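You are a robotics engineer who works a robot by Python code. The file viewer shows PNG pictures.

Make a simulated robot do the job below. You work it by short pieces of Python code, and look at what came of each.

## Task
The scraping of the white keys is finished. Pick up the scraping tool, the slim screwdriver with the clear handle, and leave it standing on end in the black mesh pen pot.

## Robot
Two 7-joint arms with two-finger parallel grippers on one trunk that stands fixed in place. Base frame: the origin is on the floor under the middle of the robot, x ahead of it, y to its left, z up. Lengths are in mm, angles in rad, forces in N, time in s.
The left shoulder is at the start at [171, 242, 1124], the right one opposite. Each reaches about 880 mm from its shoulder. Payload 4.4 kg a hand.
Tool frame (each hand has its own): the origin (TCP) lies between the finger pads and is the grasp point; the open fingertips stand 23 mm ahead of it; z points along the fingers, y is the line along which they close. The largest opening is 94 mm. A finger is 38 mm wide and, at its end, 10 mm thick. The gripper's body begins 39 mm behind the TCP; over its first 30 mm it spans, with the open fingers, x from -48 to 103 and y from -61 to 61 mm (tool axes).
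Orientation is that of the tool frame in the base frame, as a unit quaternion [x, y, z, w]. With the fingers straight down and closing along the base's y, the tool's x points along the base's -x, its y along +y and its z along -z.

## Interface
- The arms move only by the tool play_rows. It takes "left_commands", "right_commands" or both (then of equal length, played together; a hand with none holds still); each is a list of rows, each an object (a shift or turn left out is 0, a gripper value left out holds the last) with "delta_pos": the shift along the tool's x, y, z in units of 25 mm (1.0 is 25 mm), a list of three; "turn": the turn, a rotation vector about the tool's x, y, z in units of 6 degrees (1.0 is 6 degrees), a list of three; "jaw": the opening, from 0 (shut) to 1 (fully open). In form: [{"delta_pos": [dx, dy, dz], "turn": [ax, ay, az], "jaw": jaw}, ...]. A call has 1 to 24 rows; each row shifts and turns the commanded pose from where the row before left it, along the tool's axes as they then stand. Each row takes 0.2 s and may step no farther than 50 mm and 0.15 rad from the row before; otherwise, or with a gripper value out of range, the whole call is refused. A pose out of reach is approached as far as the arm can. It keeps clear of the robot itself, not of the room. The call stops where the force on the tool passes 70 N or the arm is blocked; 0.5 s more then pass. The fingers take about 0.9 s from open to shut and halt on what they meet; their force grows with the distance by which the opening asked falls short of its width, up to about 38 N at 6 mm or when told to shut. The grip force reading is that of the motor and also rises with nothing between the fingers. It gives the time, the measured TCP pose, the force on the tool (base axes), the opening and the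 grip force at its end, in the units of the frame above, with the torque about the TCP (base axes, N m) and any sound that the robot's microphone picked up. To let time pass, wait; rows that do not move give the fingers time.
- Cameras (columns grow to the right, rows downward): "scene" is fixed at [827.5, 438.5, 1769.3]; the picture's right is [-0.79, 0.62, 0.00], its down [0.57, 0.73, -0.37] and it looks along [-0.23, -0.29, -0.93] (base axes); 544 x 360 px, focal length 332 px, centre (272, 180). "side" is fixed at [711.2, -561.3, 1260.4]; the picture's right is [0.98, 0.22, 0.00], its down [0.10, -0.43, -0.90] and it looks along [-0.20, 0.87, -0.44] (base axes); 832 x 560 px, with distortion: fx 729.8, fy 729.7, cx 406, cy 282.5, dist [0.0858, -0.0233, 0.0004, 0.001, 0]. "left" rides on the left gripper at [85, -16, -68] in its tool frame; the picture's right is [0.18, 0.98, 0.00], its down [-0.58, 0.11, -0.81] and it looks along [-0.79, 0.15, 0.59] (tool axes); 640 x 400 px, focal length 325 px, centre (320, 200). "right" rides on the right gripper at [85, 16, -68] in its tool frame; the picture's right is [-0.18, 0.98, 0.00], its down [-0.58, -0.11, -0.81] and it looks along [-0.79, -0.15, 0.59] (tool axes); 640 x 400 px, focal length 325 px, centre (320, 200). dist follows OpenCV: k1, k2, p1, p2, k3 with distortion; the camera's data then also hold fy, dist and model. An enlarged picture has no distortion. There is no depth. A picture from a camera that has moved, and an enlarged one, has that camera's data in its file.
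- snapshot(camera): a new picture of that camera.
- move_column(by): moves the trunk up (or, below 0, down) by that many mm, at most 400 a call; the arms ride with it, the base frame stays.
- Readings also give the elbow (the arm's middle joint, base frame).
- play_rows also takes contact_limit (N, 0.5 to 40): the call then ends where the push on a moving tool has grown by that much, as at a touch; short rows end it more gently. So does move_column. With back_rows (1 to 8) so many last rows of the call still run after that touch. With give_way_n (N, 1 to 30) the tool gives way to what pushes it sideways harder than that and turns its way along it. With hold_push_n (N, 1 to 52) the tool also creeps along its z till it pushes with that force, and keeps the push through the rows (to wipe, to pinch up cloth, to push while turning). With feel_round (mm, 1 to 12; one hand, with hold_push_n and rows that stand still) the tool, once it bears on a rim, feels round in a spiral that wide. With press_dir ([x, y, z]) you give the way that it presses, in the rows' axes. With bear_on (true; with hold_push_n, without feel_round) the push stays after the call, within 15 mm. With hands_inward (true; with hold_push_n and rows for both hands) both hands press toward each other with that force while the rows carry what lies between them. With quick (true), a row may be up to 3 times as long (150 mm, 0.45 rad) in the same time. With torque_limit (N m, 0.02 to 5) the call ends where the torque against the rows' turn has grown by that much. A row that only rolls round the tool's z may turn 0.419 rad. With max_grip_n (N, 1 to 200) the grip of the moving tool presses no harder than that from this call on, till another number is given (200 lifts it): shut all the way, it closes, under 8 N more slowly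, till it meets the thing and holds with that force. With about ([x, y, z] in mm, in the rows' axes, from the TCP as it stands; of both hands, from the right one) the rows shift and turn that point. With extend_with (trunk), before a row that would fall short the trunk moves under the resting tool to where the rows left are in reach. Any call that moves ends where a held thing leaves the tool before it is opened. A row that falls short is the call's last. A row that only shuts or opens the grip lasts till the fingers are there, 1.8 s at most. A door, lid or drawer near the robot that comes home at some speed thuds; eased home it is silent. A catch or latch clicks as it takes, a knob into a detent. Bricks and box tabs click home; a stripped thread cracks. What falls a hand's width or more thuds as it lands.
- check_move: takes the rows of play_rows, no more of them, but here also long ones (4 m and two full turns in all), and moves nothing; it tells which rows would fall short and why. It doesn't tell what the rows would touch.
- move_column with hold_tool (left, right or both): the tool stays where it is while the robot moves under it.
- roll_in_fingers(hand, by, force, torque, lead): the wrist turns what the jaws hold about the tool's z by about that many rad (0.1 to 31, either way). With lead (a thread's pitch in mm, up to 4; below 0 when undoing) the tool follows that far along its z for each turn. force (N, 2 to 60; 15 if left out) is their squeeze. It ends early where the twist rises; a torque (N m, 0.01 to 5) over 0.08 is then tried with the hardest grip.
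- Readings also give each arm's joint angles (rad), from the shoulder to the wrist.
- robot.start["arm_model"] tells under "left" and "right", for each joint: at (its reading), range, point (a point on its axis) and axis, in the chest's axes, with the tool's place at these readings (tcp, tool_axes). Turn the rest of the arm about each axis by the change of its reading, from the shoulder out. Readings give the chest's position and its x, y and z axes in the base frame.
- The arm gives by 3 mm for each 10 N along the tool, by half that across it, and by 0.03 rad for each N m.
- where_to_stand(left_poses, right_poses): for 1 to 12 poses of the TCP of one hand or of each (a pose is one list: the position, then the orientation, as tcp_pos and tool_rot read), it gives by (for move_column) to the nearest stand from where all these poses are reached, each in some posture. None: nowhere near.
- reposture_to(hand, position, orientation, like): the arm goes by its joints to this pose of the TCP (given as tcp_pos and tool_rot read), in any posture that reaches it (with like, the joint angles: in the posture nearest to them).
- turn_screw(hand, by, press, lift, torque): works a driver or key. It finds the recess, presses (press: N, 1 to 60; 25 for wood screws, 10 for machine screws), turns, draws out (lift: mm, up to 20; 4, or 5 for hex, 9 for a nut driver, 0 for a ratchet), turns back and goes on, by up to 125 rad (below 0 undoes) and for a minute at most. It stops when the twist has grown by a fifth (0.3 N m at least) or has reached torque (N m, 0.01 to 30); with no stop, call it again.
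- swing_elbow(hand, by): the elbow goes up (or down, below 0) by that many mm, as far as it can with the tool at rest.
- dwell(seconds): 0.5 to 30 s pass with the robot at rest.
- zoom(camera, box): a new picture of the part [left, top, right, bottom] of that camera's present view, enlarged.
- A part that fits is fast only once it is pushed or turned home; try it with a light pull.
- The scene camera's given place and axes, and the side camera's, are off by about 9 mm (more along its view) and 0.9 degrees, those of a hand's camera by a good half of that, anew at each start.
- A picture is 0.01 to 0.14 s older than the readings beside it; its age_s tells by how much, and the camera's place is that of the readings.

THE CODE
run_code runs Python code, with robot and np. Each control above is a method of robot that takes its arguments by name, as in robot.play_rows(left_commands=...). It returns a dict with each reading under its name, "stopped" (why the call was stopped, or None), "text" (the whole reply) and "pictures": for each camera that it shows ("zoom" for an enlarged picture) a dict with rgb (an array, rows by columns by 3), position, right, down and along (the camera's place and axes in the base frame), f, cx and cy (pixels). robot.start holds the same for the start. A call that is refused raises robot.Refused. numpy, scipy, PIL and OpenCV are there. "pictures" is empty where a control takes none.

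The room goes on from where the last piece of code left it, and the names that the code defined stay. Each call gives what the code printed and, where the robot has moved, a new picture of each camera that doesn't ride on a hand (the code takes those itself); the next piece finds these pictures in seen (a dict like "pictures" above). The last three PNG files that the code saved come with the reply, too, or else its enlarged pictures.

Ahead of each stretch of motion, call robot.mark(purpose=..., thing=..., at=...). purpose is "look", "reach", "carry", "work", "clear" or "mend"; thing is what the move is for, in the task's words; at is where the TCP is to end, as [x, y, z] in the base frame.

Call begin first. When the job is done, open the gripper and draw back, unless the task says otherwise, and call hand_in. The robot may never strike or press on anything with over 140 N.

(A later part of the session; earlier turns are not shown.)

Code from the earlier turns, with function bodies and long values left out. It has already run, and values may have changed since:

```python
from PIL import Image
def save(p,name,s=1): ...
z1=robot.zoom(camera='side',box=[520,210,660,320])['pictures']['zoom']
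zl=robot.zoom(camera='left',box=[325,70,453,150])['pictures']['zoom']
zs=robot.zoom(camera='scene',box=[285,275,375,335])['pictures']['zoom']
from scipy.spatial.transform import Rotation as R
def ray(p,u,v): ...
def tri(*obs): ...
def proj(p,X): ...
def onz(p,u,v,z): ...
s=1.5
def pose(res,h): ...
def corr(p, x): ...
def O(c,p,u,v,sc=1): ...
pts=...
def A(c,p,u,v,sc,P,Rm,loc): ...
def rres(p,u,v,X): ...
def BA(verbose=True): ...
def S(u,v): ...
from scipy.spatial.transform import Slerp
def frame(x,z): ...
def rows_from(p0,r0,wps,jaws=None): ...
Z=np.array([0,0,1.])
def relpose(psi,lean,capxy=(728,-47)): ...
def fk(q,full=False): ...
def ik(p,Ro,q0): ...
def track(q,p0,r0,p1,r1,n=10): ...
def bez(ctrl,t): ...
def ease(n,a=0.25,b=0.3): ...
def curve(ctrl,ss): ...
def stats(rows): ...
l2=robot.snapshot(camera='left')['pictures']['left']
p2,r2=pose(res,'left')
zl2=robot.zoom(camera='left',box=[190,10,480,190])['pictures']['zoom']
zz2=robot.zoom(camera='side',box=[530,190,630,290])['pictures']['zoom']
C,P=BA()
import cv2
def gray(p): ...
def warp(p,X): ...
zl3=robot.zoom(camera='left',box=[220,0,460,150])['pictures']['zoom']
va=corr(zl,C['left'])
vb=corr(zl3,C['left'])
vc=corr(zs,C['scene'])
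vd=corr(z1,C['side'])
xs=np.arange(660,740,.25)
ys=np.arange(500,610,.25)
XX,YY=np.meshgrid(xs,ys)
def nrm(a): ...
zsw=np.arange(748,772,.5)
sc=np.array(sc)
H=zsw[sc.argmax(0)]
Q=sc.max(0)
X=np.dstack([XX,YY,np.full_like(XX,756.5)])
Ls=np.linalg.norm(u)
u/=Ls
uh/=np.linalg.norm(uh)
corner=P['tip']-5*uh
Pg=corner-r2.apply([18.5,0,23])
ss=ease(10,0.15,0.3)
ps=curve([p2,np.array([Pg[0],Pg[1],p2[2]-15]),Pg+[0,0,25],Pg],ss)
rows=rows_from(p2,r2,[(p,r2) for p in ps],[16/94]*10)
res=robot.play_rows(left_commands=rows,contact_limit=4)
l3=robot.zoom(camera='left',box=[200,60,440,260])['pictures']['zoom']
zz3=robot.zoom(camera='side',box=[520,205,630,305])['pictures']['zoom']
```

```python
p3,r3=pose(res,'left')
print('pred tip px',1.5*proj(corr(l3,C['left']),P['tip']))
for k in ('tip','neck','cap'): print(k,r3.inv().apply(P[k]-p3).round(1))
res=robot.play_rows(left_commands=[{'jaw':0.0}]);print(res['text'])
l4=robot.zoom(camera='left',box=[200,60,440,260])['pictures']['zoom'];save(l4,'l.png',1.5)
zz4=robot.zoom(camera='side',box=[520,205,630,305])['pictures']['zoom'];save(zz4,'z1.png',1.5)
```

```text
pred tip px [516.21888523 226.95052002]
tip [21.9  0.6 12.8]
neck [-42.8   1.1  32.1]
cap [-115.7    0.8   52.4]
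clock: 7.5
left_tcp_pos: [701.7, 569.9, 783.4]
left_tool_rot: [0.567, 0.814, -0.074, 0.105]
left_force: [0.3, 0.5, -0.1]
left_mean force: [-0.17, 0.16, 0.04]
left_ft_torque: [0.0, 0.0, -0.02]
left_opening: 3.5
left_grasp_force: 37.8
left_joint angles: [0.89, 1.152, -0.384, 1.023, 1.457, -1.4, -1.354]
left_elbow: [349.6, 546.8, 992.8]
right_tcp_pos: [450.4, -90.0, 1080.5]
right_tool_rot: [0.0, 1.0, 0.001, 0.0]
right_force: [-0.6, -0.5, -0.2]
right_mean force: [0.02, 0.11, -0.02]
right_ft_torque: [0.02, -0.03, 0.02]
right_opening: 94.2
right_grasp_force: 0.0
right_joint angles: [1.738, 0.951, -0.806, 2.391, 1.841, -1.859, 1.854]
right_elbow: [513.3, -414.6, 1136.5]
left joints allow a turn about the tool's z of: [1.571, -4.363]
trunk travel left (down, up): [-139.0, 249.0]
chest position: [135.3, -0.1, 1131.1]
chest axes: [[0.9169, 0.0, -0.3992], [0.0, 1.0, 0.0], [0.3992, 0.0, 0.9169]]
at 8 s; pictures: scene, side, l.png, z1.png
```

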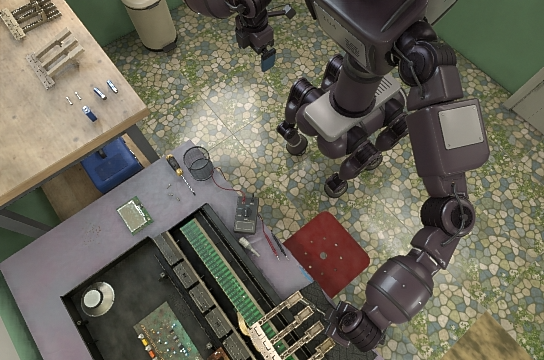

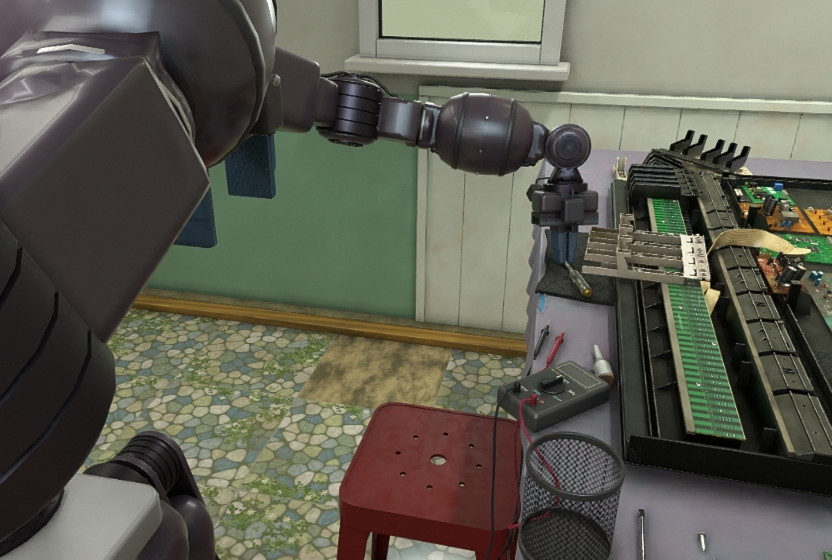

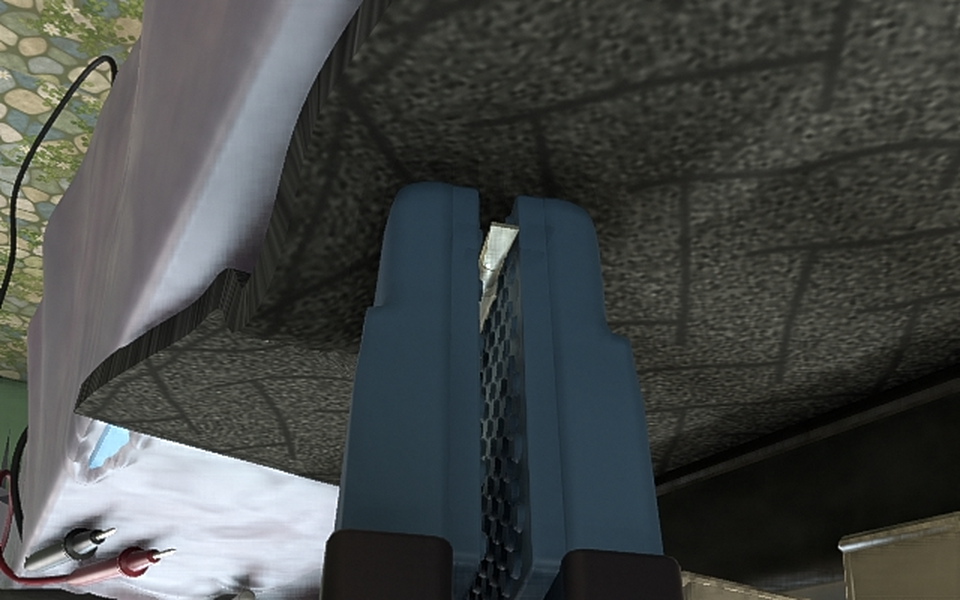

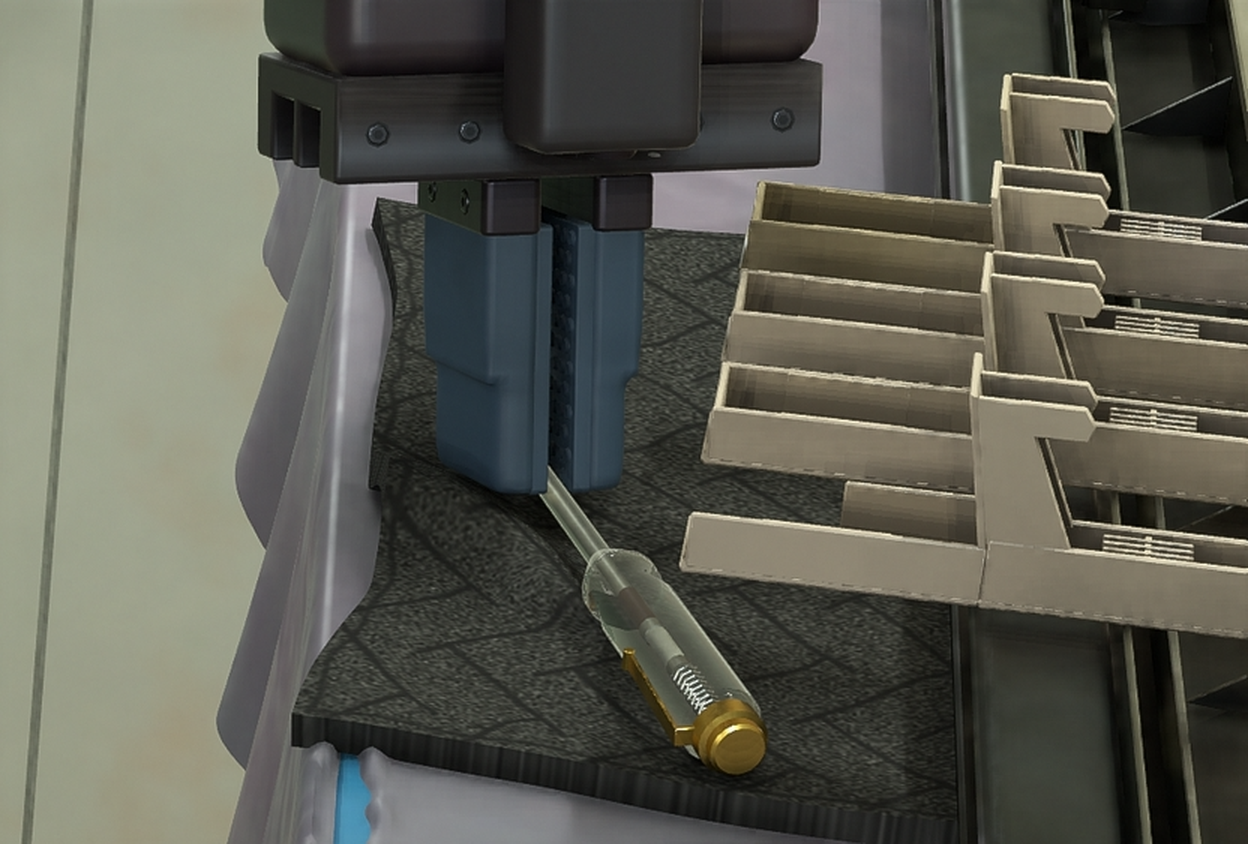

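```python
p4,r4=pose(res,'left')
offs=[((0,0,3),0),((-2,0,8),0),((-9,0,12),-2),((-18,-1,15),-5),((-26,-3,22),-9),((-31,-7,35),-13),((-33,-12,49),-16),((-33,-15,57),-17.5)]
w=[(p4+np.array(o),R.from_euler('z',y,degrees=True)*r4) for o,y in offs]
pr,rr=relpose(np.radians(-20),np.radians(17))
robot.mark(purpose='carry',thing='slim screwdriver with the clear handle, to the black mesh pen pot',at=[746.,-53.,884.])
res=robot.play_rows(left_commands=rows_from(p4,r4,w));print(res['text'])
l5=robot.zoom(camera='left',box=[200,60,440,260])['pictures']['zoom'];save(l5,'l.png',1.5)
zz5=robot.zoom(camera='side',box=[490,170,630,305])['pictures']['zoom'];save(zz5,'z1.png',1.5)
zs5=robot.zoom(camera='scene',box=[285,260,385,335])['pictures']['zoom'];save(zs5,'z2.png',1.5)
p5,r5=pose(res,'left')
caploc=np.array([-116.5,0,52.7]);tiploc=np.array([21,0,13.2])
for nme,loc in (('cap',caploc),('tip',tiploc)):
    X=p5+r5.apply(loc);print(nme,X.round(1),1.5*proj(corr(zz5,C['side']),X),1.5*proj(corr(zs5,C['scene']),X))
```

```text
clock: 9.6
left_tcp_pos: [667.6, 555.2, 841.4]
left_tool_rot: [0.682, 0.72, -0.089, 0.095]
left_force: [0.8, -0.1, 0.1]
left_ft_torque: [0.01, 0.01, -0.01]
left_opening: 3.5
left_grasp_force: 38.3
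left_joint angles: [0.815, 1.283, -0.356, 1.243, 1.562, -1.497, -1.517]
left_elbow: [322.6, 570.4, 1025.6]
right_tcp_pos: [450.3, -90.0, 1080.5]
right_tool_rot: [0.0, 1.0, 0.001, -0.001]
right_force: [1.1, 0.3, 0.7]
right_ft_torque: [0.0, -0.02, -0.01]
right_opening: 94.2
right_grasp_force: 0.1
right_joint angles: [1.733, 0.951, -0.808, 2.389, 1.838, -1.857, 1.85]
right_elbow: [513.6, -416.4, 1137.6]
left joints allow a turn about the tool's z of: [1.396, -4.538]
trunk travel left (down, up): [-139.0, 249.0]
chest position: [132.1, -0.5, 1133.1]
chest axes: [[0.9182, 0.0, -0.3961], [0.0, 1.0, -0.0001], [0.3961, 0.0001, 0.9182]]
cap [674.5 429.2 820.6] [522.47049845 558.56097237] [223.57898692  79.42189562]
tip [666.7 572.1 823.2] [531.04597709 327.35824958] [492.9908881  376.41724886]
at 10 s; pictures: scene, side, l.png, z1.png, z2.png
```

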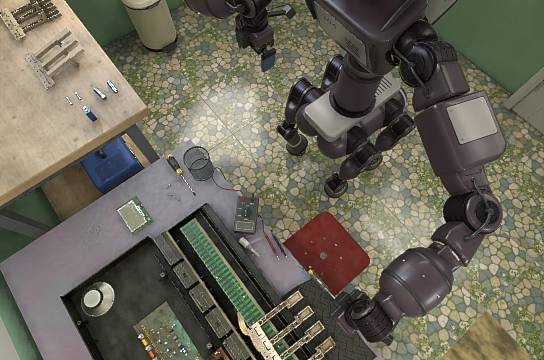

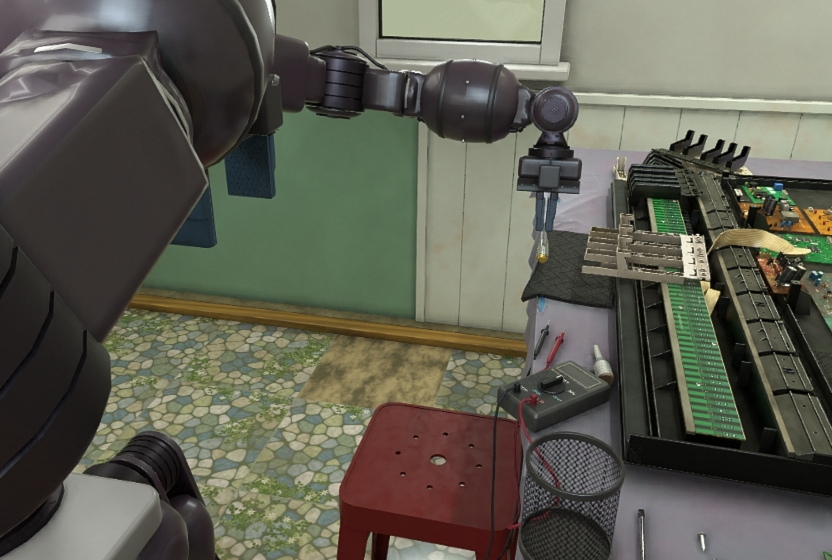

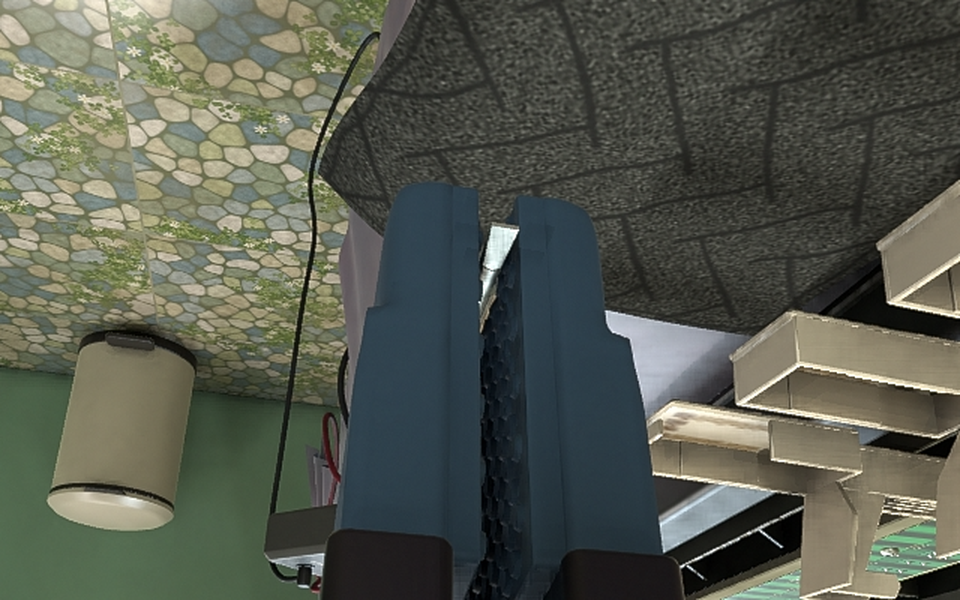

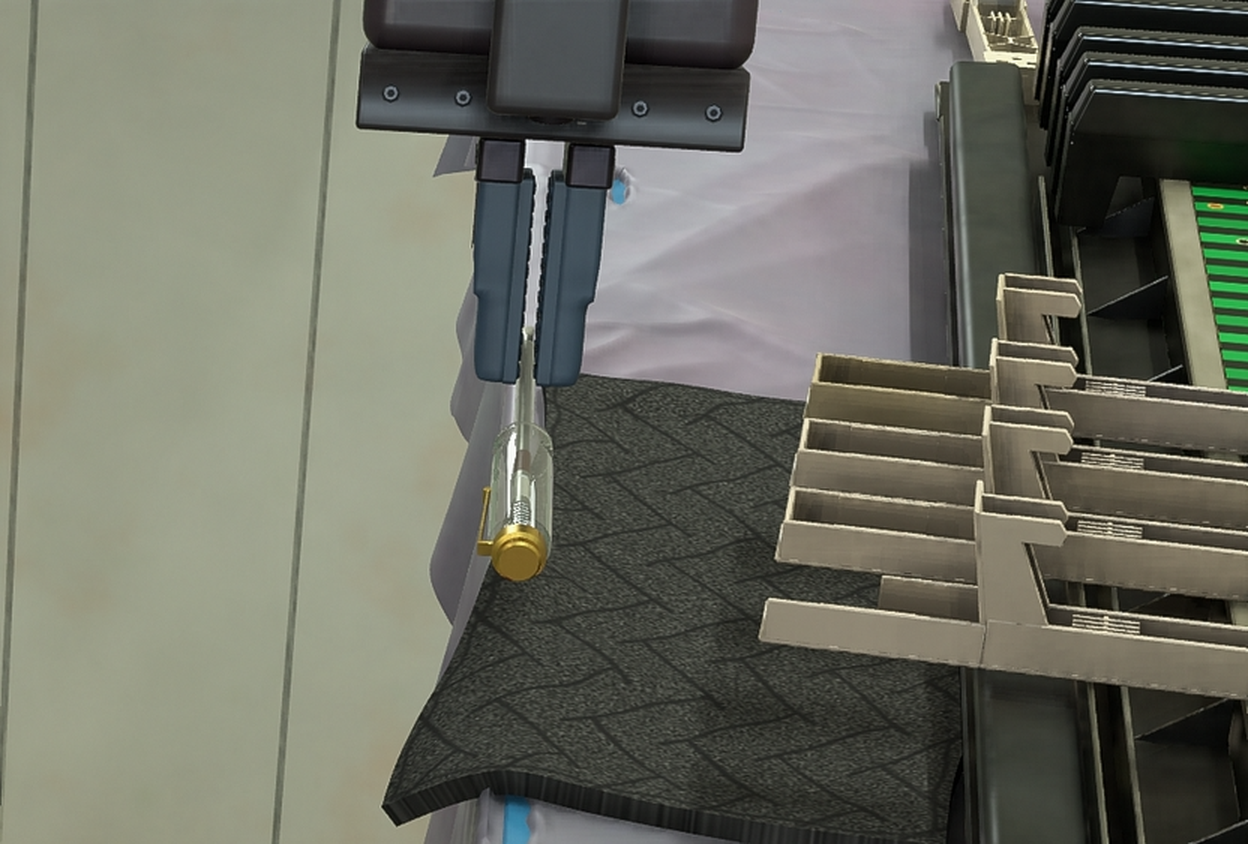

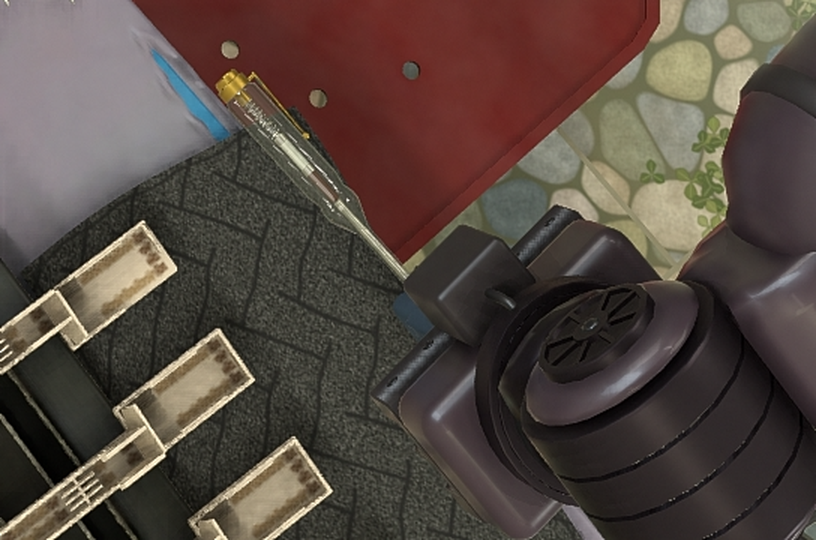

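```python
ax=tiploc-caploc;ax/=np.linalg.norm(ax);th=np.arctan2(-ax[2],ax[0]);print(np.degrees(th))
def relpose(psi,lean,cap):
    h=np.array([np.cos(psi),np.sin(psi),0]);ph=th+lean
    Rr_=frame(h*np.sin(ph)+Z*np.cos(ph),h*np.cos(ph)-Z*np.sin(ph))
    return np.array(cap)-Rr_.apply(caploc),Rr_
psi=np.radians(-30);lean=np.radians(17)
pr,rr=relpose(psi,lean,[730,-47.3,754.5]);hov=pr+[0,0,112];print(pr,hov)
N=24;ss=ease(N,0.15,0.25)
ps=curve([p5,p5+[0,-60,90],hov+[-15,190,45],hov+[0,0,25],hov],ss)
sl=Slerp([0,1],R.concatenate([r5,rr]));sr=ease(N-1,0.15,0.25).tolist()+[1]
w=[(p,sl(min(1,x))) for p,x in zip(ps,sr)]
for p,q in w[::2]+[w[-1]]: print(p.round(0),(p+q.apply(caploc)).round(0),(p+q.apply([0,0,-162])).round(0))
rows=rows_from(p5,r5,w);print(stats(rows))
print(robot.check_move(left_commands=rows)['text'])
```

```text
16.02791496942638
[746.72649534 -56.95704659 880.89820333] [746.72649534 -56.95704659 992.89820333]
[668. 552. 845.] [673. 427. 824.] [ 664.  593. 1002.]
[670. 525. 871.] [663. 400. 843.] [ 658.  559. 1029.]
[677. 467. 905.] [651. 349. 864.] [ 649.  492. 1062.]
[686. 405. 932.] [644. 297. 877.] [ 641.  423. 1086.]
[695. 341. 954.] [642. 248. 884.] [ 632.  357. 1102.]
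[704. 275. 972.] [646. 200. 887.] [ 625.  293. 1112.]
[714. 209. 988.] [655. 153. 889.] [ 619.  233. 1117.]
[723. 142. 999.] [669. 107. 889.] [ 617.  175. 1117.]
[ 732.   75. 1007.] [689.  58. 888.] [ 618.  119. 1113.]
[ 740.    9. 1009.] [710.   8. 885.] [ 622.   67. 1105.]
[ 745.  -36. 1005.] [725. -29. 879.] [ 627.   29. 1095.]
[747. -56. 996.] [730. -46. 869.] [ 629.   12. 1084.]
[747. -57. 993.] [730. -47. 866.] [ 629.   11. 1081.]
(np.float64(34.29885456858718), np.float64(0.1276808720451502))
every row is in reach
at 10 s; pictures: scene, side
```

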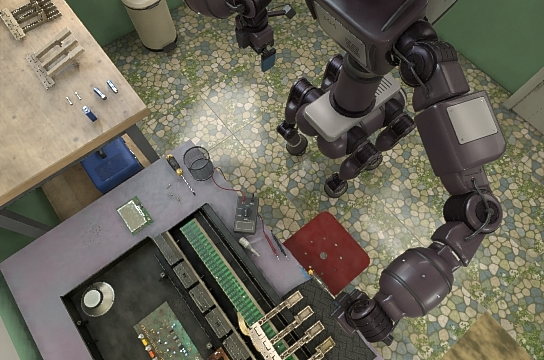

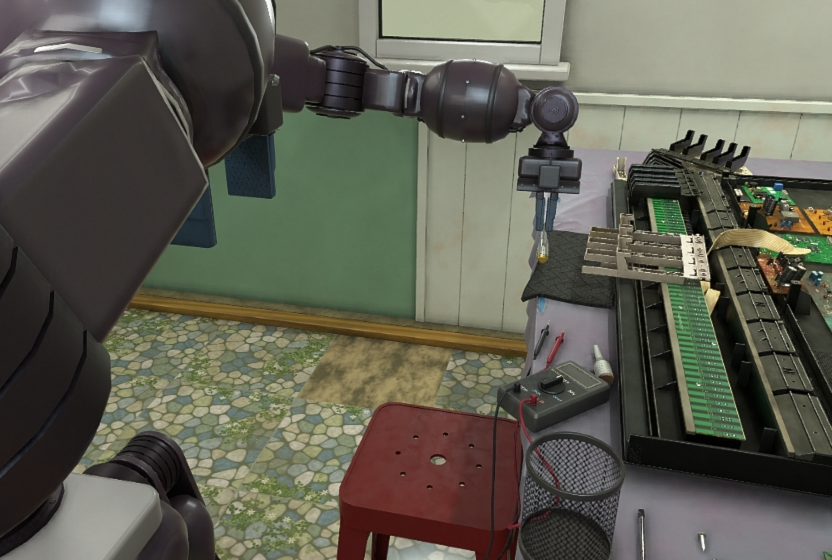

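```python
robot.mark(purpose='carry',thing='slim screwdriver with the clear handle, to the black mesh pen pot',at=[float(a) for a in pr])
res=robot.play_rows(left_commands=rows);print(res['text'])
p6,r6=pose(res,'left')
l6=robot.snapshot(camera='left')['pictures']['left']
zz6=robot.zoom(camera='side',box=[440,230,720,560])['pictures']['zoom']
zr6=robot.zoom(camera='right',box=[290,100,480,260])['pictures']['zoom']
from PIL import ImageDraw
def overlay(p,c,name,sc,P3):
    im=Image.fromarray(np.asarray(p['rgb']).astype(np.uint8));im=im.resize((int(im.width*sc),int(im.height*sc)),Image.LANCZOS);d=ImageDraw.Draw(im);q=corr(p,C[c])
    for X in P3:
        a=proj(q,X)*sc;d.ellipse([a[0]-2,a[1]-2,a[0]+2,a[1]+2],fill=(255,0,255))
    im.save(name)
circ=lambda c,rad,z:[np.array([c[0]+rad*np.cos(a),c[1]+rad*np.sin(a),z]) for a in np.linspace(0,2*np.pi,24,endpoint=False)]
marks=[p6+r6.apply(caploc),p6+r6.apply(tiploc)]+circ((730.3,-47.5),40,844)
overlay(l6,'left','l.png',2,marks);overlay(zz6,'side','z1.png',1.6,marks);overlay(zr6,'right','z2.png',2,marks)
```

```text
clock: 14.7
left_tcp_pos: [745.6, -58.0, 991.9]
left_tool_rot: [0.848, -0.227, 0.462, 0.125]
left_force: [-0.5, 0.1, -1.0]
left_ft_torque: [-0.03, -0.01, 0.0]
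left_opening: 3.5
left_grasp_force: 37.3
left_joint angles: [1.529, 0.646, -0.979, 1.77, 0.517, -1.108, -2.206]
left_elbow: [524.8, 337.6, 1016.9]
right_tcp_pos: [450.5, -89.9, 1080.5]
right_tool_rot: [0.0, 1.0, 0.001, 0.0]
right_force: [0.5, -0.1, 0.6]
right_ft_torque: [0.03, -0.03, 0.0]
right_opening: 94.2
right_grasp_force: 0.0
right_joint angles: [1.738, 0.951, -0.806, 2.391, 1.841, -1.859, 1.854]
right_elbow: [512.2, -417.5, 1136.8]
left joints allow a turn about the tool's z of: [2.618, -2.967]
trunk travel left (down, up): [-139.0, 249.0]
chest position: [133.4, 0.2, 1131.2]
chest axes: [[0.9167, -0.0001, -0.3996], [0.0, 1.0, -0.0001], [0.3996, 0.0001, 0.9167]]
at 15 s; pictures: scene, side, l.png, z1.png, z2.png
```

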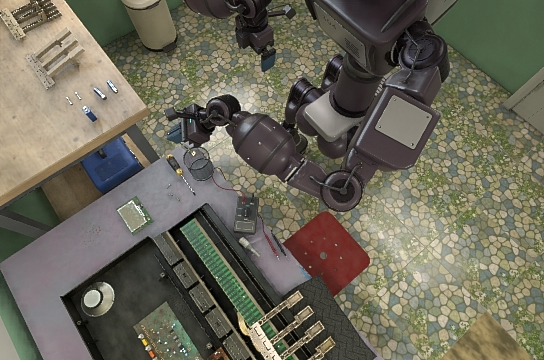

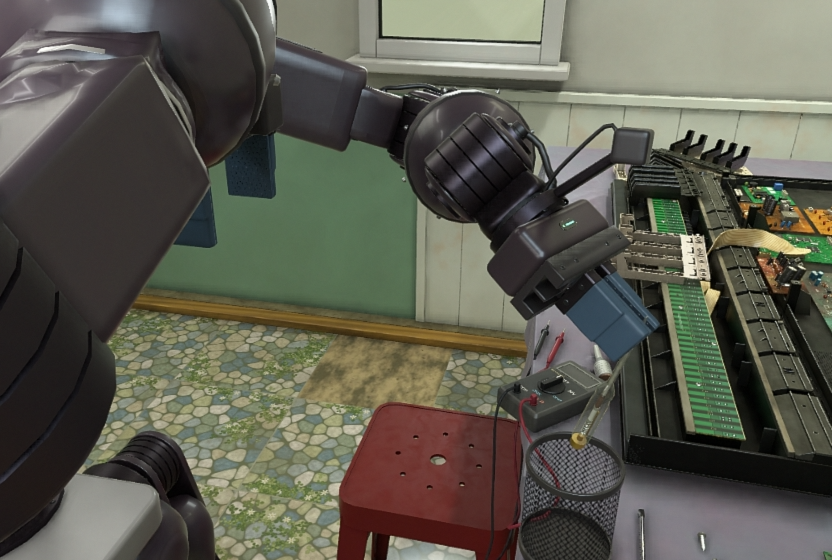

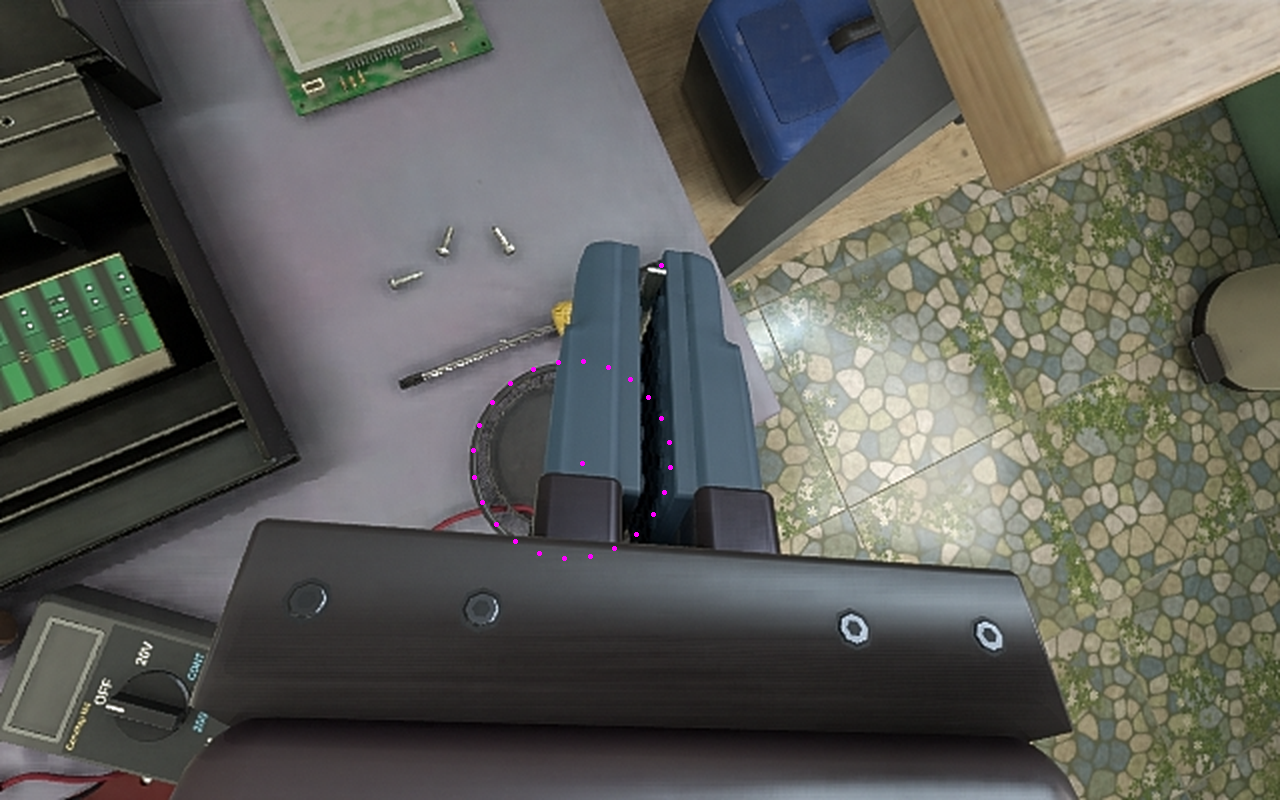

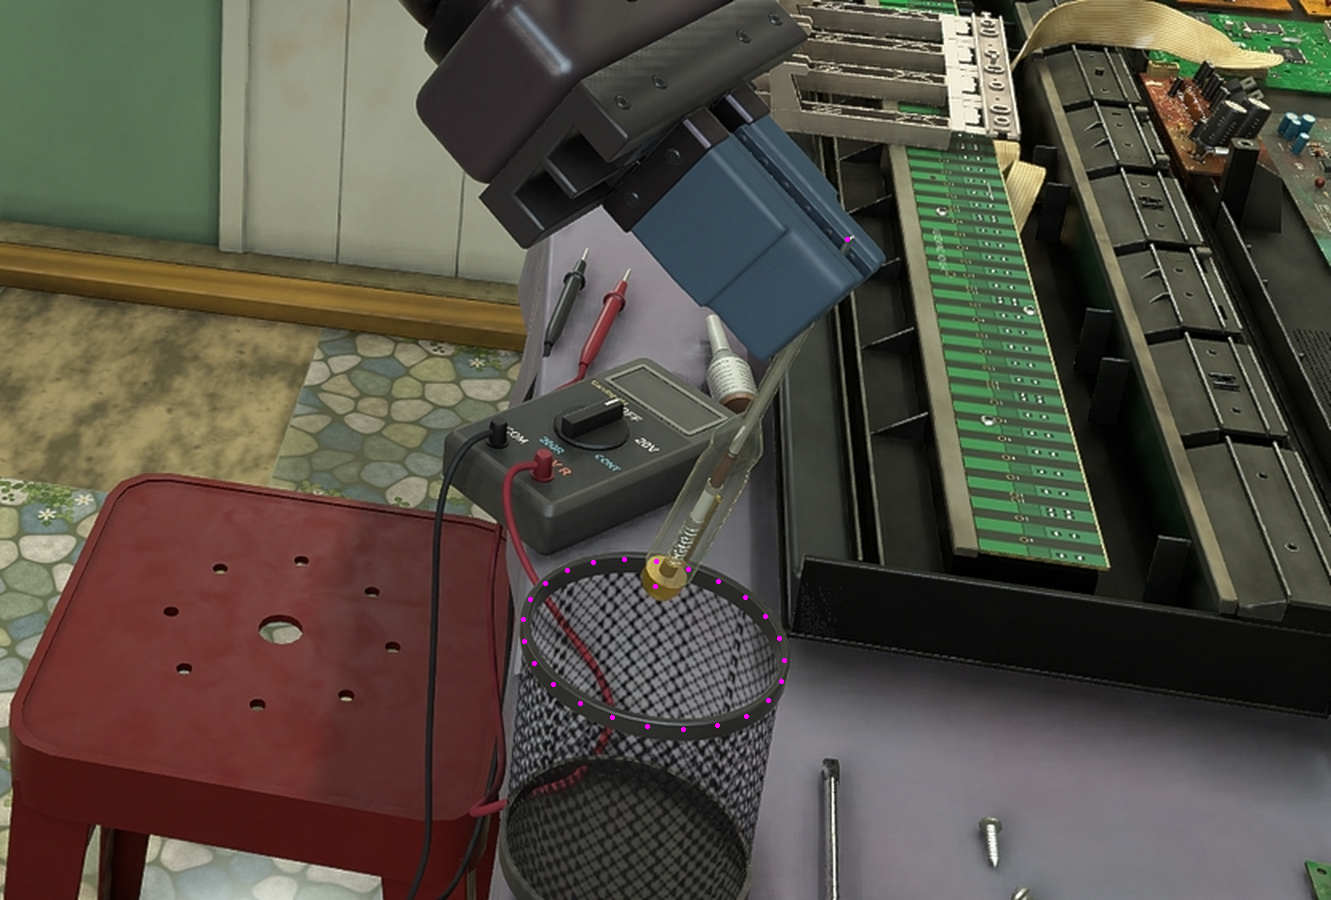

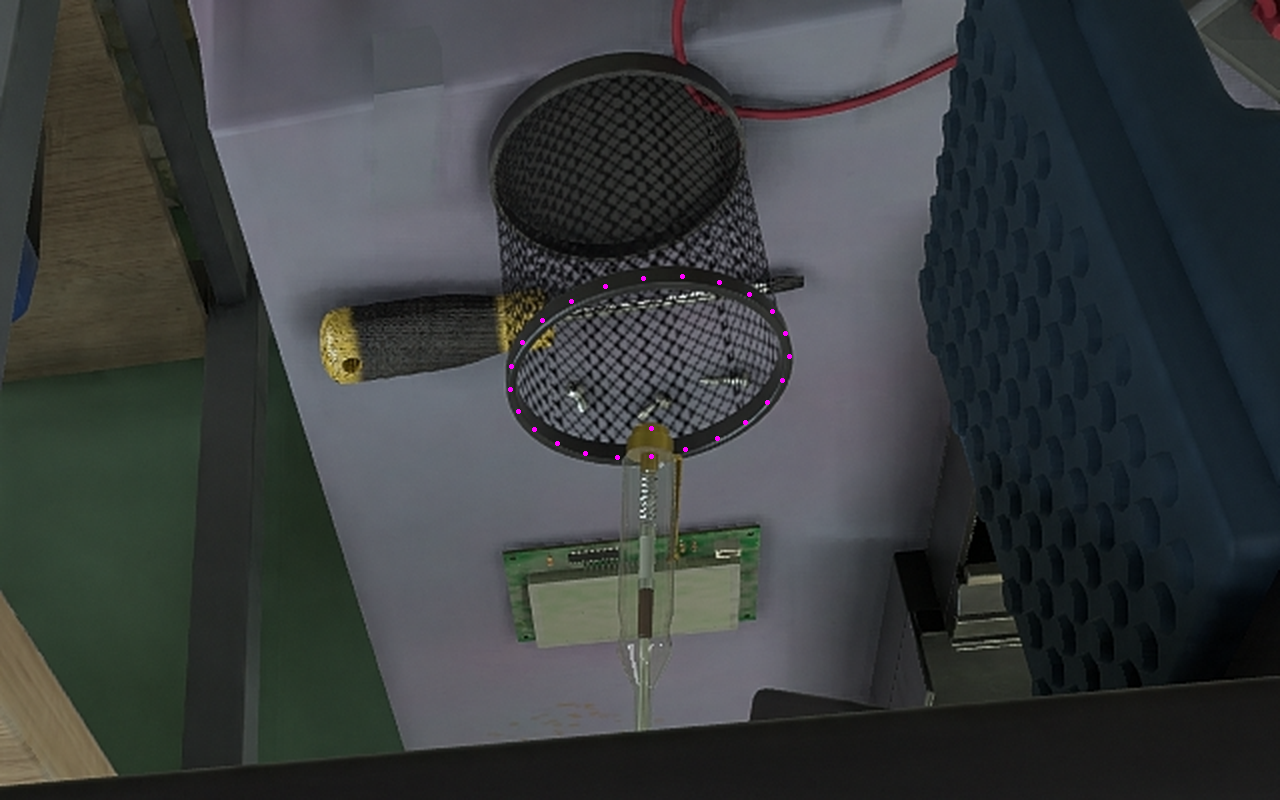

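```python
cap6=p6+r6.apply(caploc);print(cap6)
hh=np.array([np.cos(psi),np.sin(psi),0])
tgt=np.array([730.3,-46.8,0])+1.0*hh;d=tgt-cap6;d[2]=-(cap6[2]-764);print(d)
ss=ease(7,0.3,0.45)
w=[(p6+np.array([d[0]*min(1,2*x),d[1]*min(1,2*x),d[2]*x]),r6) for x in ss]
robot.mark(purpose='carry',thing='slim screwdriver with the clear handle, into the black mesh pen pot',at=[float(a) for a in p6+d-[0,0,10]])
res=robot.play_rows(left_commands=rows_from(p6,r6,w));print(res['stopped'],res['left_tcp_pos'],res['left_force'])
p7,r7=pose(res,'left');print(p7+r7.apply(caploc))
if res['stopped'] is None and np.linalg.norm(res['left_force'])<2.5:
    dz=np.cumsum([2.5,2,1.5,1,1,1,1,1,1,1,1])
    res=robot.play_rows(left_commands=rows_from(p7,r7,[(p7-[0,0,a],r7) for a in dz]),contact_limit=2);print(res['text'])
p8,r8=pose(res,'left');print(p8+r8.apply(caploc))
zz8=robot.zoom(camera='side',box=[470,340,700,560])['pictures']['zoom']
zr8=robot.zoom(camera='right',box=[290,100,480,260])['pictures']['zoom']
marks=[p8+r8.apply(caploc),p8+r8.apply(tiploc)]+circ((730.3,-47.5),40,844)
overlay(zz8,'side','z1.png',1.6,marks);overlay(zr8,'right','z2.png',2,marks)
```

```text
[729.17099556 -48.82756822 865.42670516]
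[   1.99502985    1.52756822 -101.42670516]
None [747.0, -56.1, 889.5] [0.0, -0.5, 0.2]
[730.57099556 -46.92756822 763.02670516]
clock: 18.5
left_tcp_pos: [747.5, -57.0, 881.0]
left_tool_rot: [0.848, -0.228, 0.462, 0.125]
left_force: [0.8, -0.5, 1.0]
left_ft_torque: [0.01, -0.03, 0.02]
left_opening: 3.5
left_grasp_force: 38.3
left_joint angles: [1.377, 0.592, -1.049, 1.67, 0.33, -0.953, -2.169]
left_elbow: [498.3, 332.0, 959.1]
right_tcp_pos: [450.4, -90.0, 1080.4]
right_tool_rot: [0.0, 1.0, 0.001, -0.001]
right_force: [-0.3, 0.4, 0.6]
right_ft_torque: [-0.02, 0.0, -0.02]
right_opening: 94.2
right_grasp_force: 0.0
right_joint angles: [1.74, 0.951, -0.806, 2.391, 1.841, -1.859, 1.854]
right_elbow: [512.2, -417.5, 1136.8]
left joints allow a turn about the tool's z of: [2.618, -2.793]
trunk travel left (down, up): [-139.0, 249.0]
chest position: [133.3, 0.1, 1131.1]
chest axes: [[0.9166, 0.0, -0.3999], [0.0, 1.0, 0.0], [0.3999, 0.0, 0.9166]]
stopped in row 8 (left hand): the force on the tool changed by as much as was asked; the commanded pose now lies on the row's line, as far along as the tool got
[731.11829583 -47.68287519 754.53114631]
at 19 s; pictures: scene, side, z1.png, z2.png
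```

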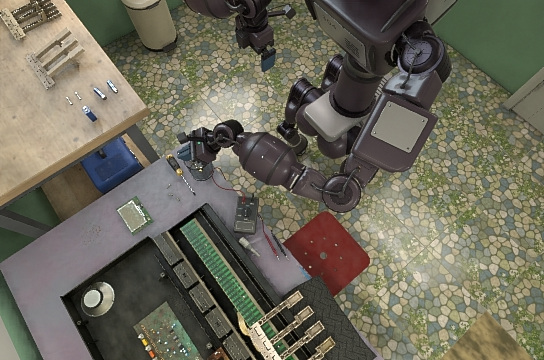

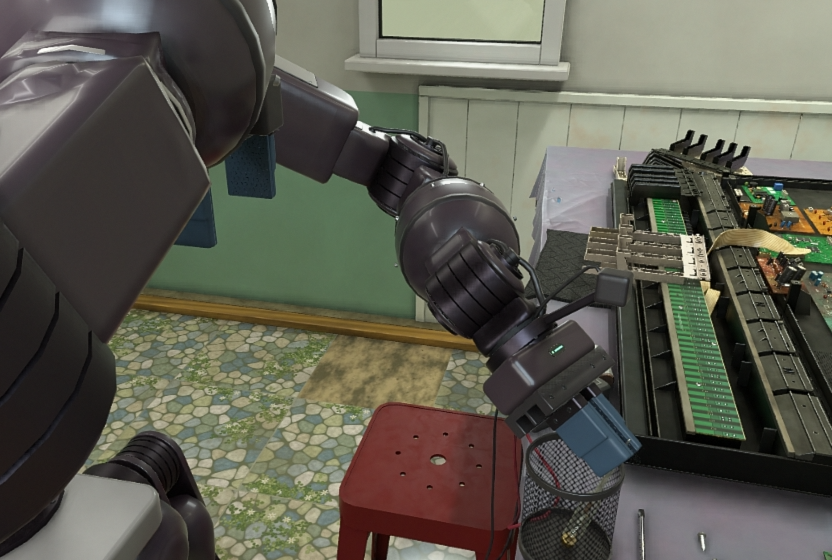

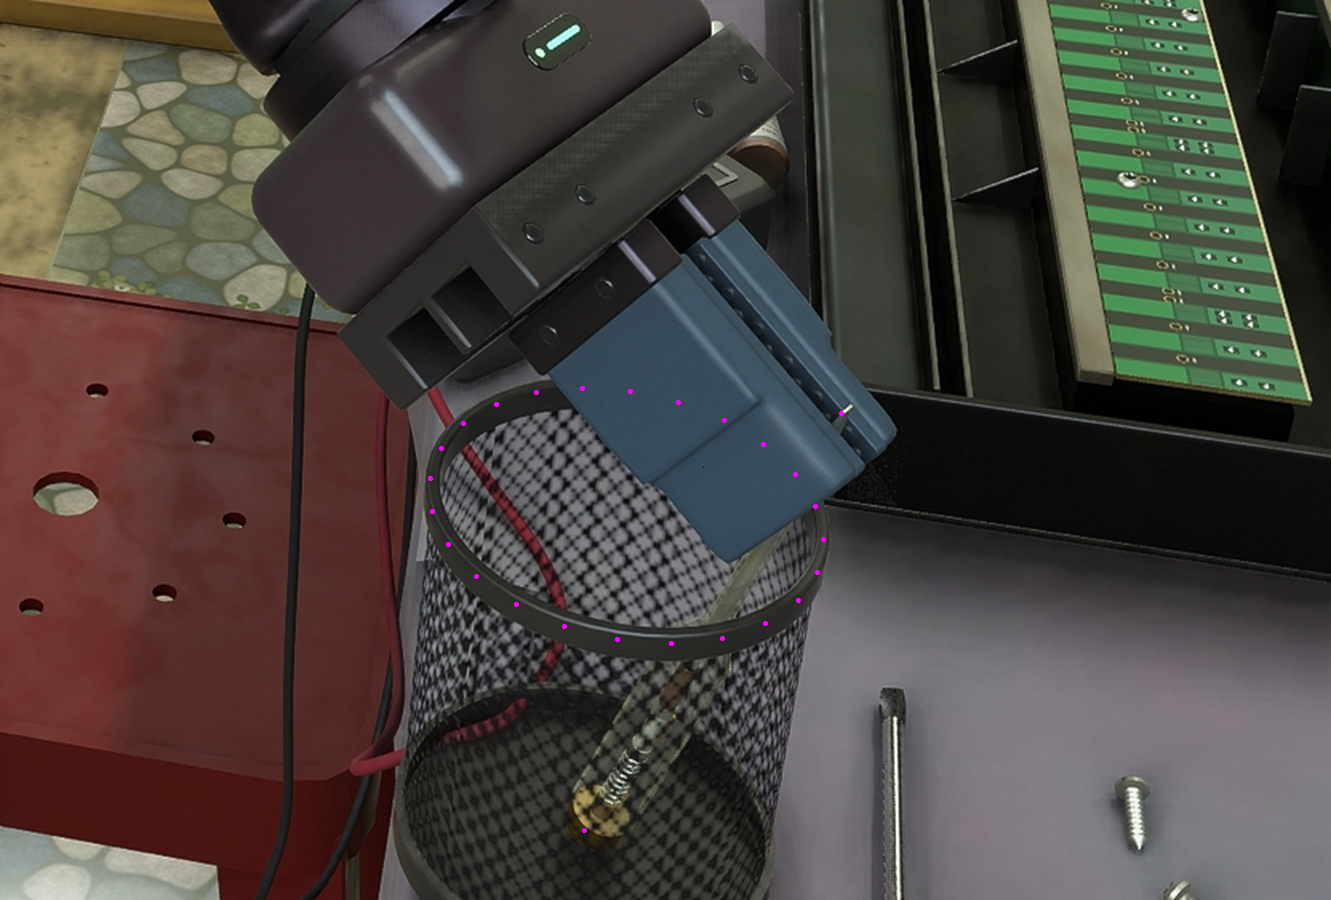

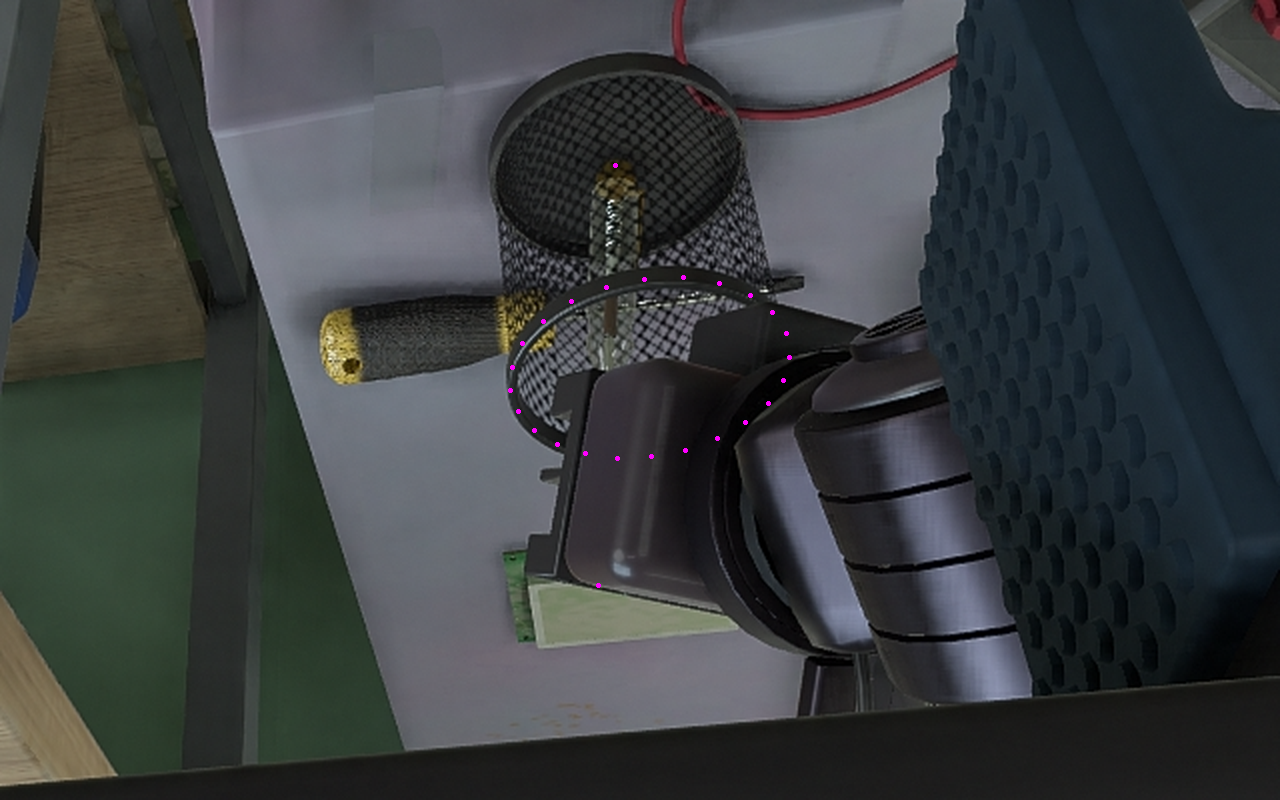

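```python
zt=r8.apply([0,0,1])
end=p8-95*zt+[0,0,55]+np.array([0,25,0])
robot.mark(purpose='clear',thing='slim screwdriver standing in the black mesh pen pot',at=[float(a) for a in end])
ss=ease(9,0.35,0.35);ps=curve([p8,p8-50*zt,end],ss)
w=[(p8,r8)]*4+[(p,r8) for p in ps]
jw=[0.1,0.2,0.24,0.24]+[0.24,0.24,0.3,0.5,0.7,0.9,1,1,1]
res=robot.play_rows(left_commands=rows_from(p8,r8,w,jw));print(res['text'])
zz9=robot.zoom(camera='side',box=[470,340,700,560])['pictures']['zoom'];save(zz9,'z1.png',1.3)
zs9=robot.zoom(camera='scene',box=[150,125,250,195])['pictures']['zoom'];save(zs9,'z2.png',1.5)
l9=robot.snapshot(camera='left')['pictures']['left'];save(l9,'l.png',1.5)
```

```text
clock: 22.2
left_tcp_pos: [677.9, 8.5, 988.6]
left_tool_rot: [0.849, -0.229, 0.46, 0.124]
left_force: [0.0, -0.1, -0.6]
left_ft_torque: [-0.01, -0.02, -0.02]
left_opening: 93.7
left_grasp_force: 0.0
left_joint angles: [1.417, 0.836, -0.949, 2.084, 0.504, -1.187, -2.131]
left_elbow: [493.1, 411.5, 1016.5]
right_tcp_pos: [450.5, -90.0, 1080.3]
right_tool_rot: [0.0, 1.0, 0.001, -0.001]
right_force: [0.2, 1.0, -0.8]
right_ft_torque: [0.01, -0.01, 0.03]
right_opening: 94.2
right_grasp_force: 0.0
right_joint angles: [1.74, 0.951, -0.806, 2.391, 1.843, -1.859, 1.854]
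right_elbow: [512.2, -417.5, 1136.8]
left joints allow a turn about the tool's z of: [2.618, -3.316]
trunk travel left (down, up): [-139.0, 249.0]
chest position: [133.5, 0.1, 1131.0]
chest axes: [[0.9164, 0.0, -0.4002], [0.0, 1.0, 0.0], [0.4002, 0.0, 0.9164]]
at 22 s; pictures: scene, side, z1.png, z2.png, l.png
```

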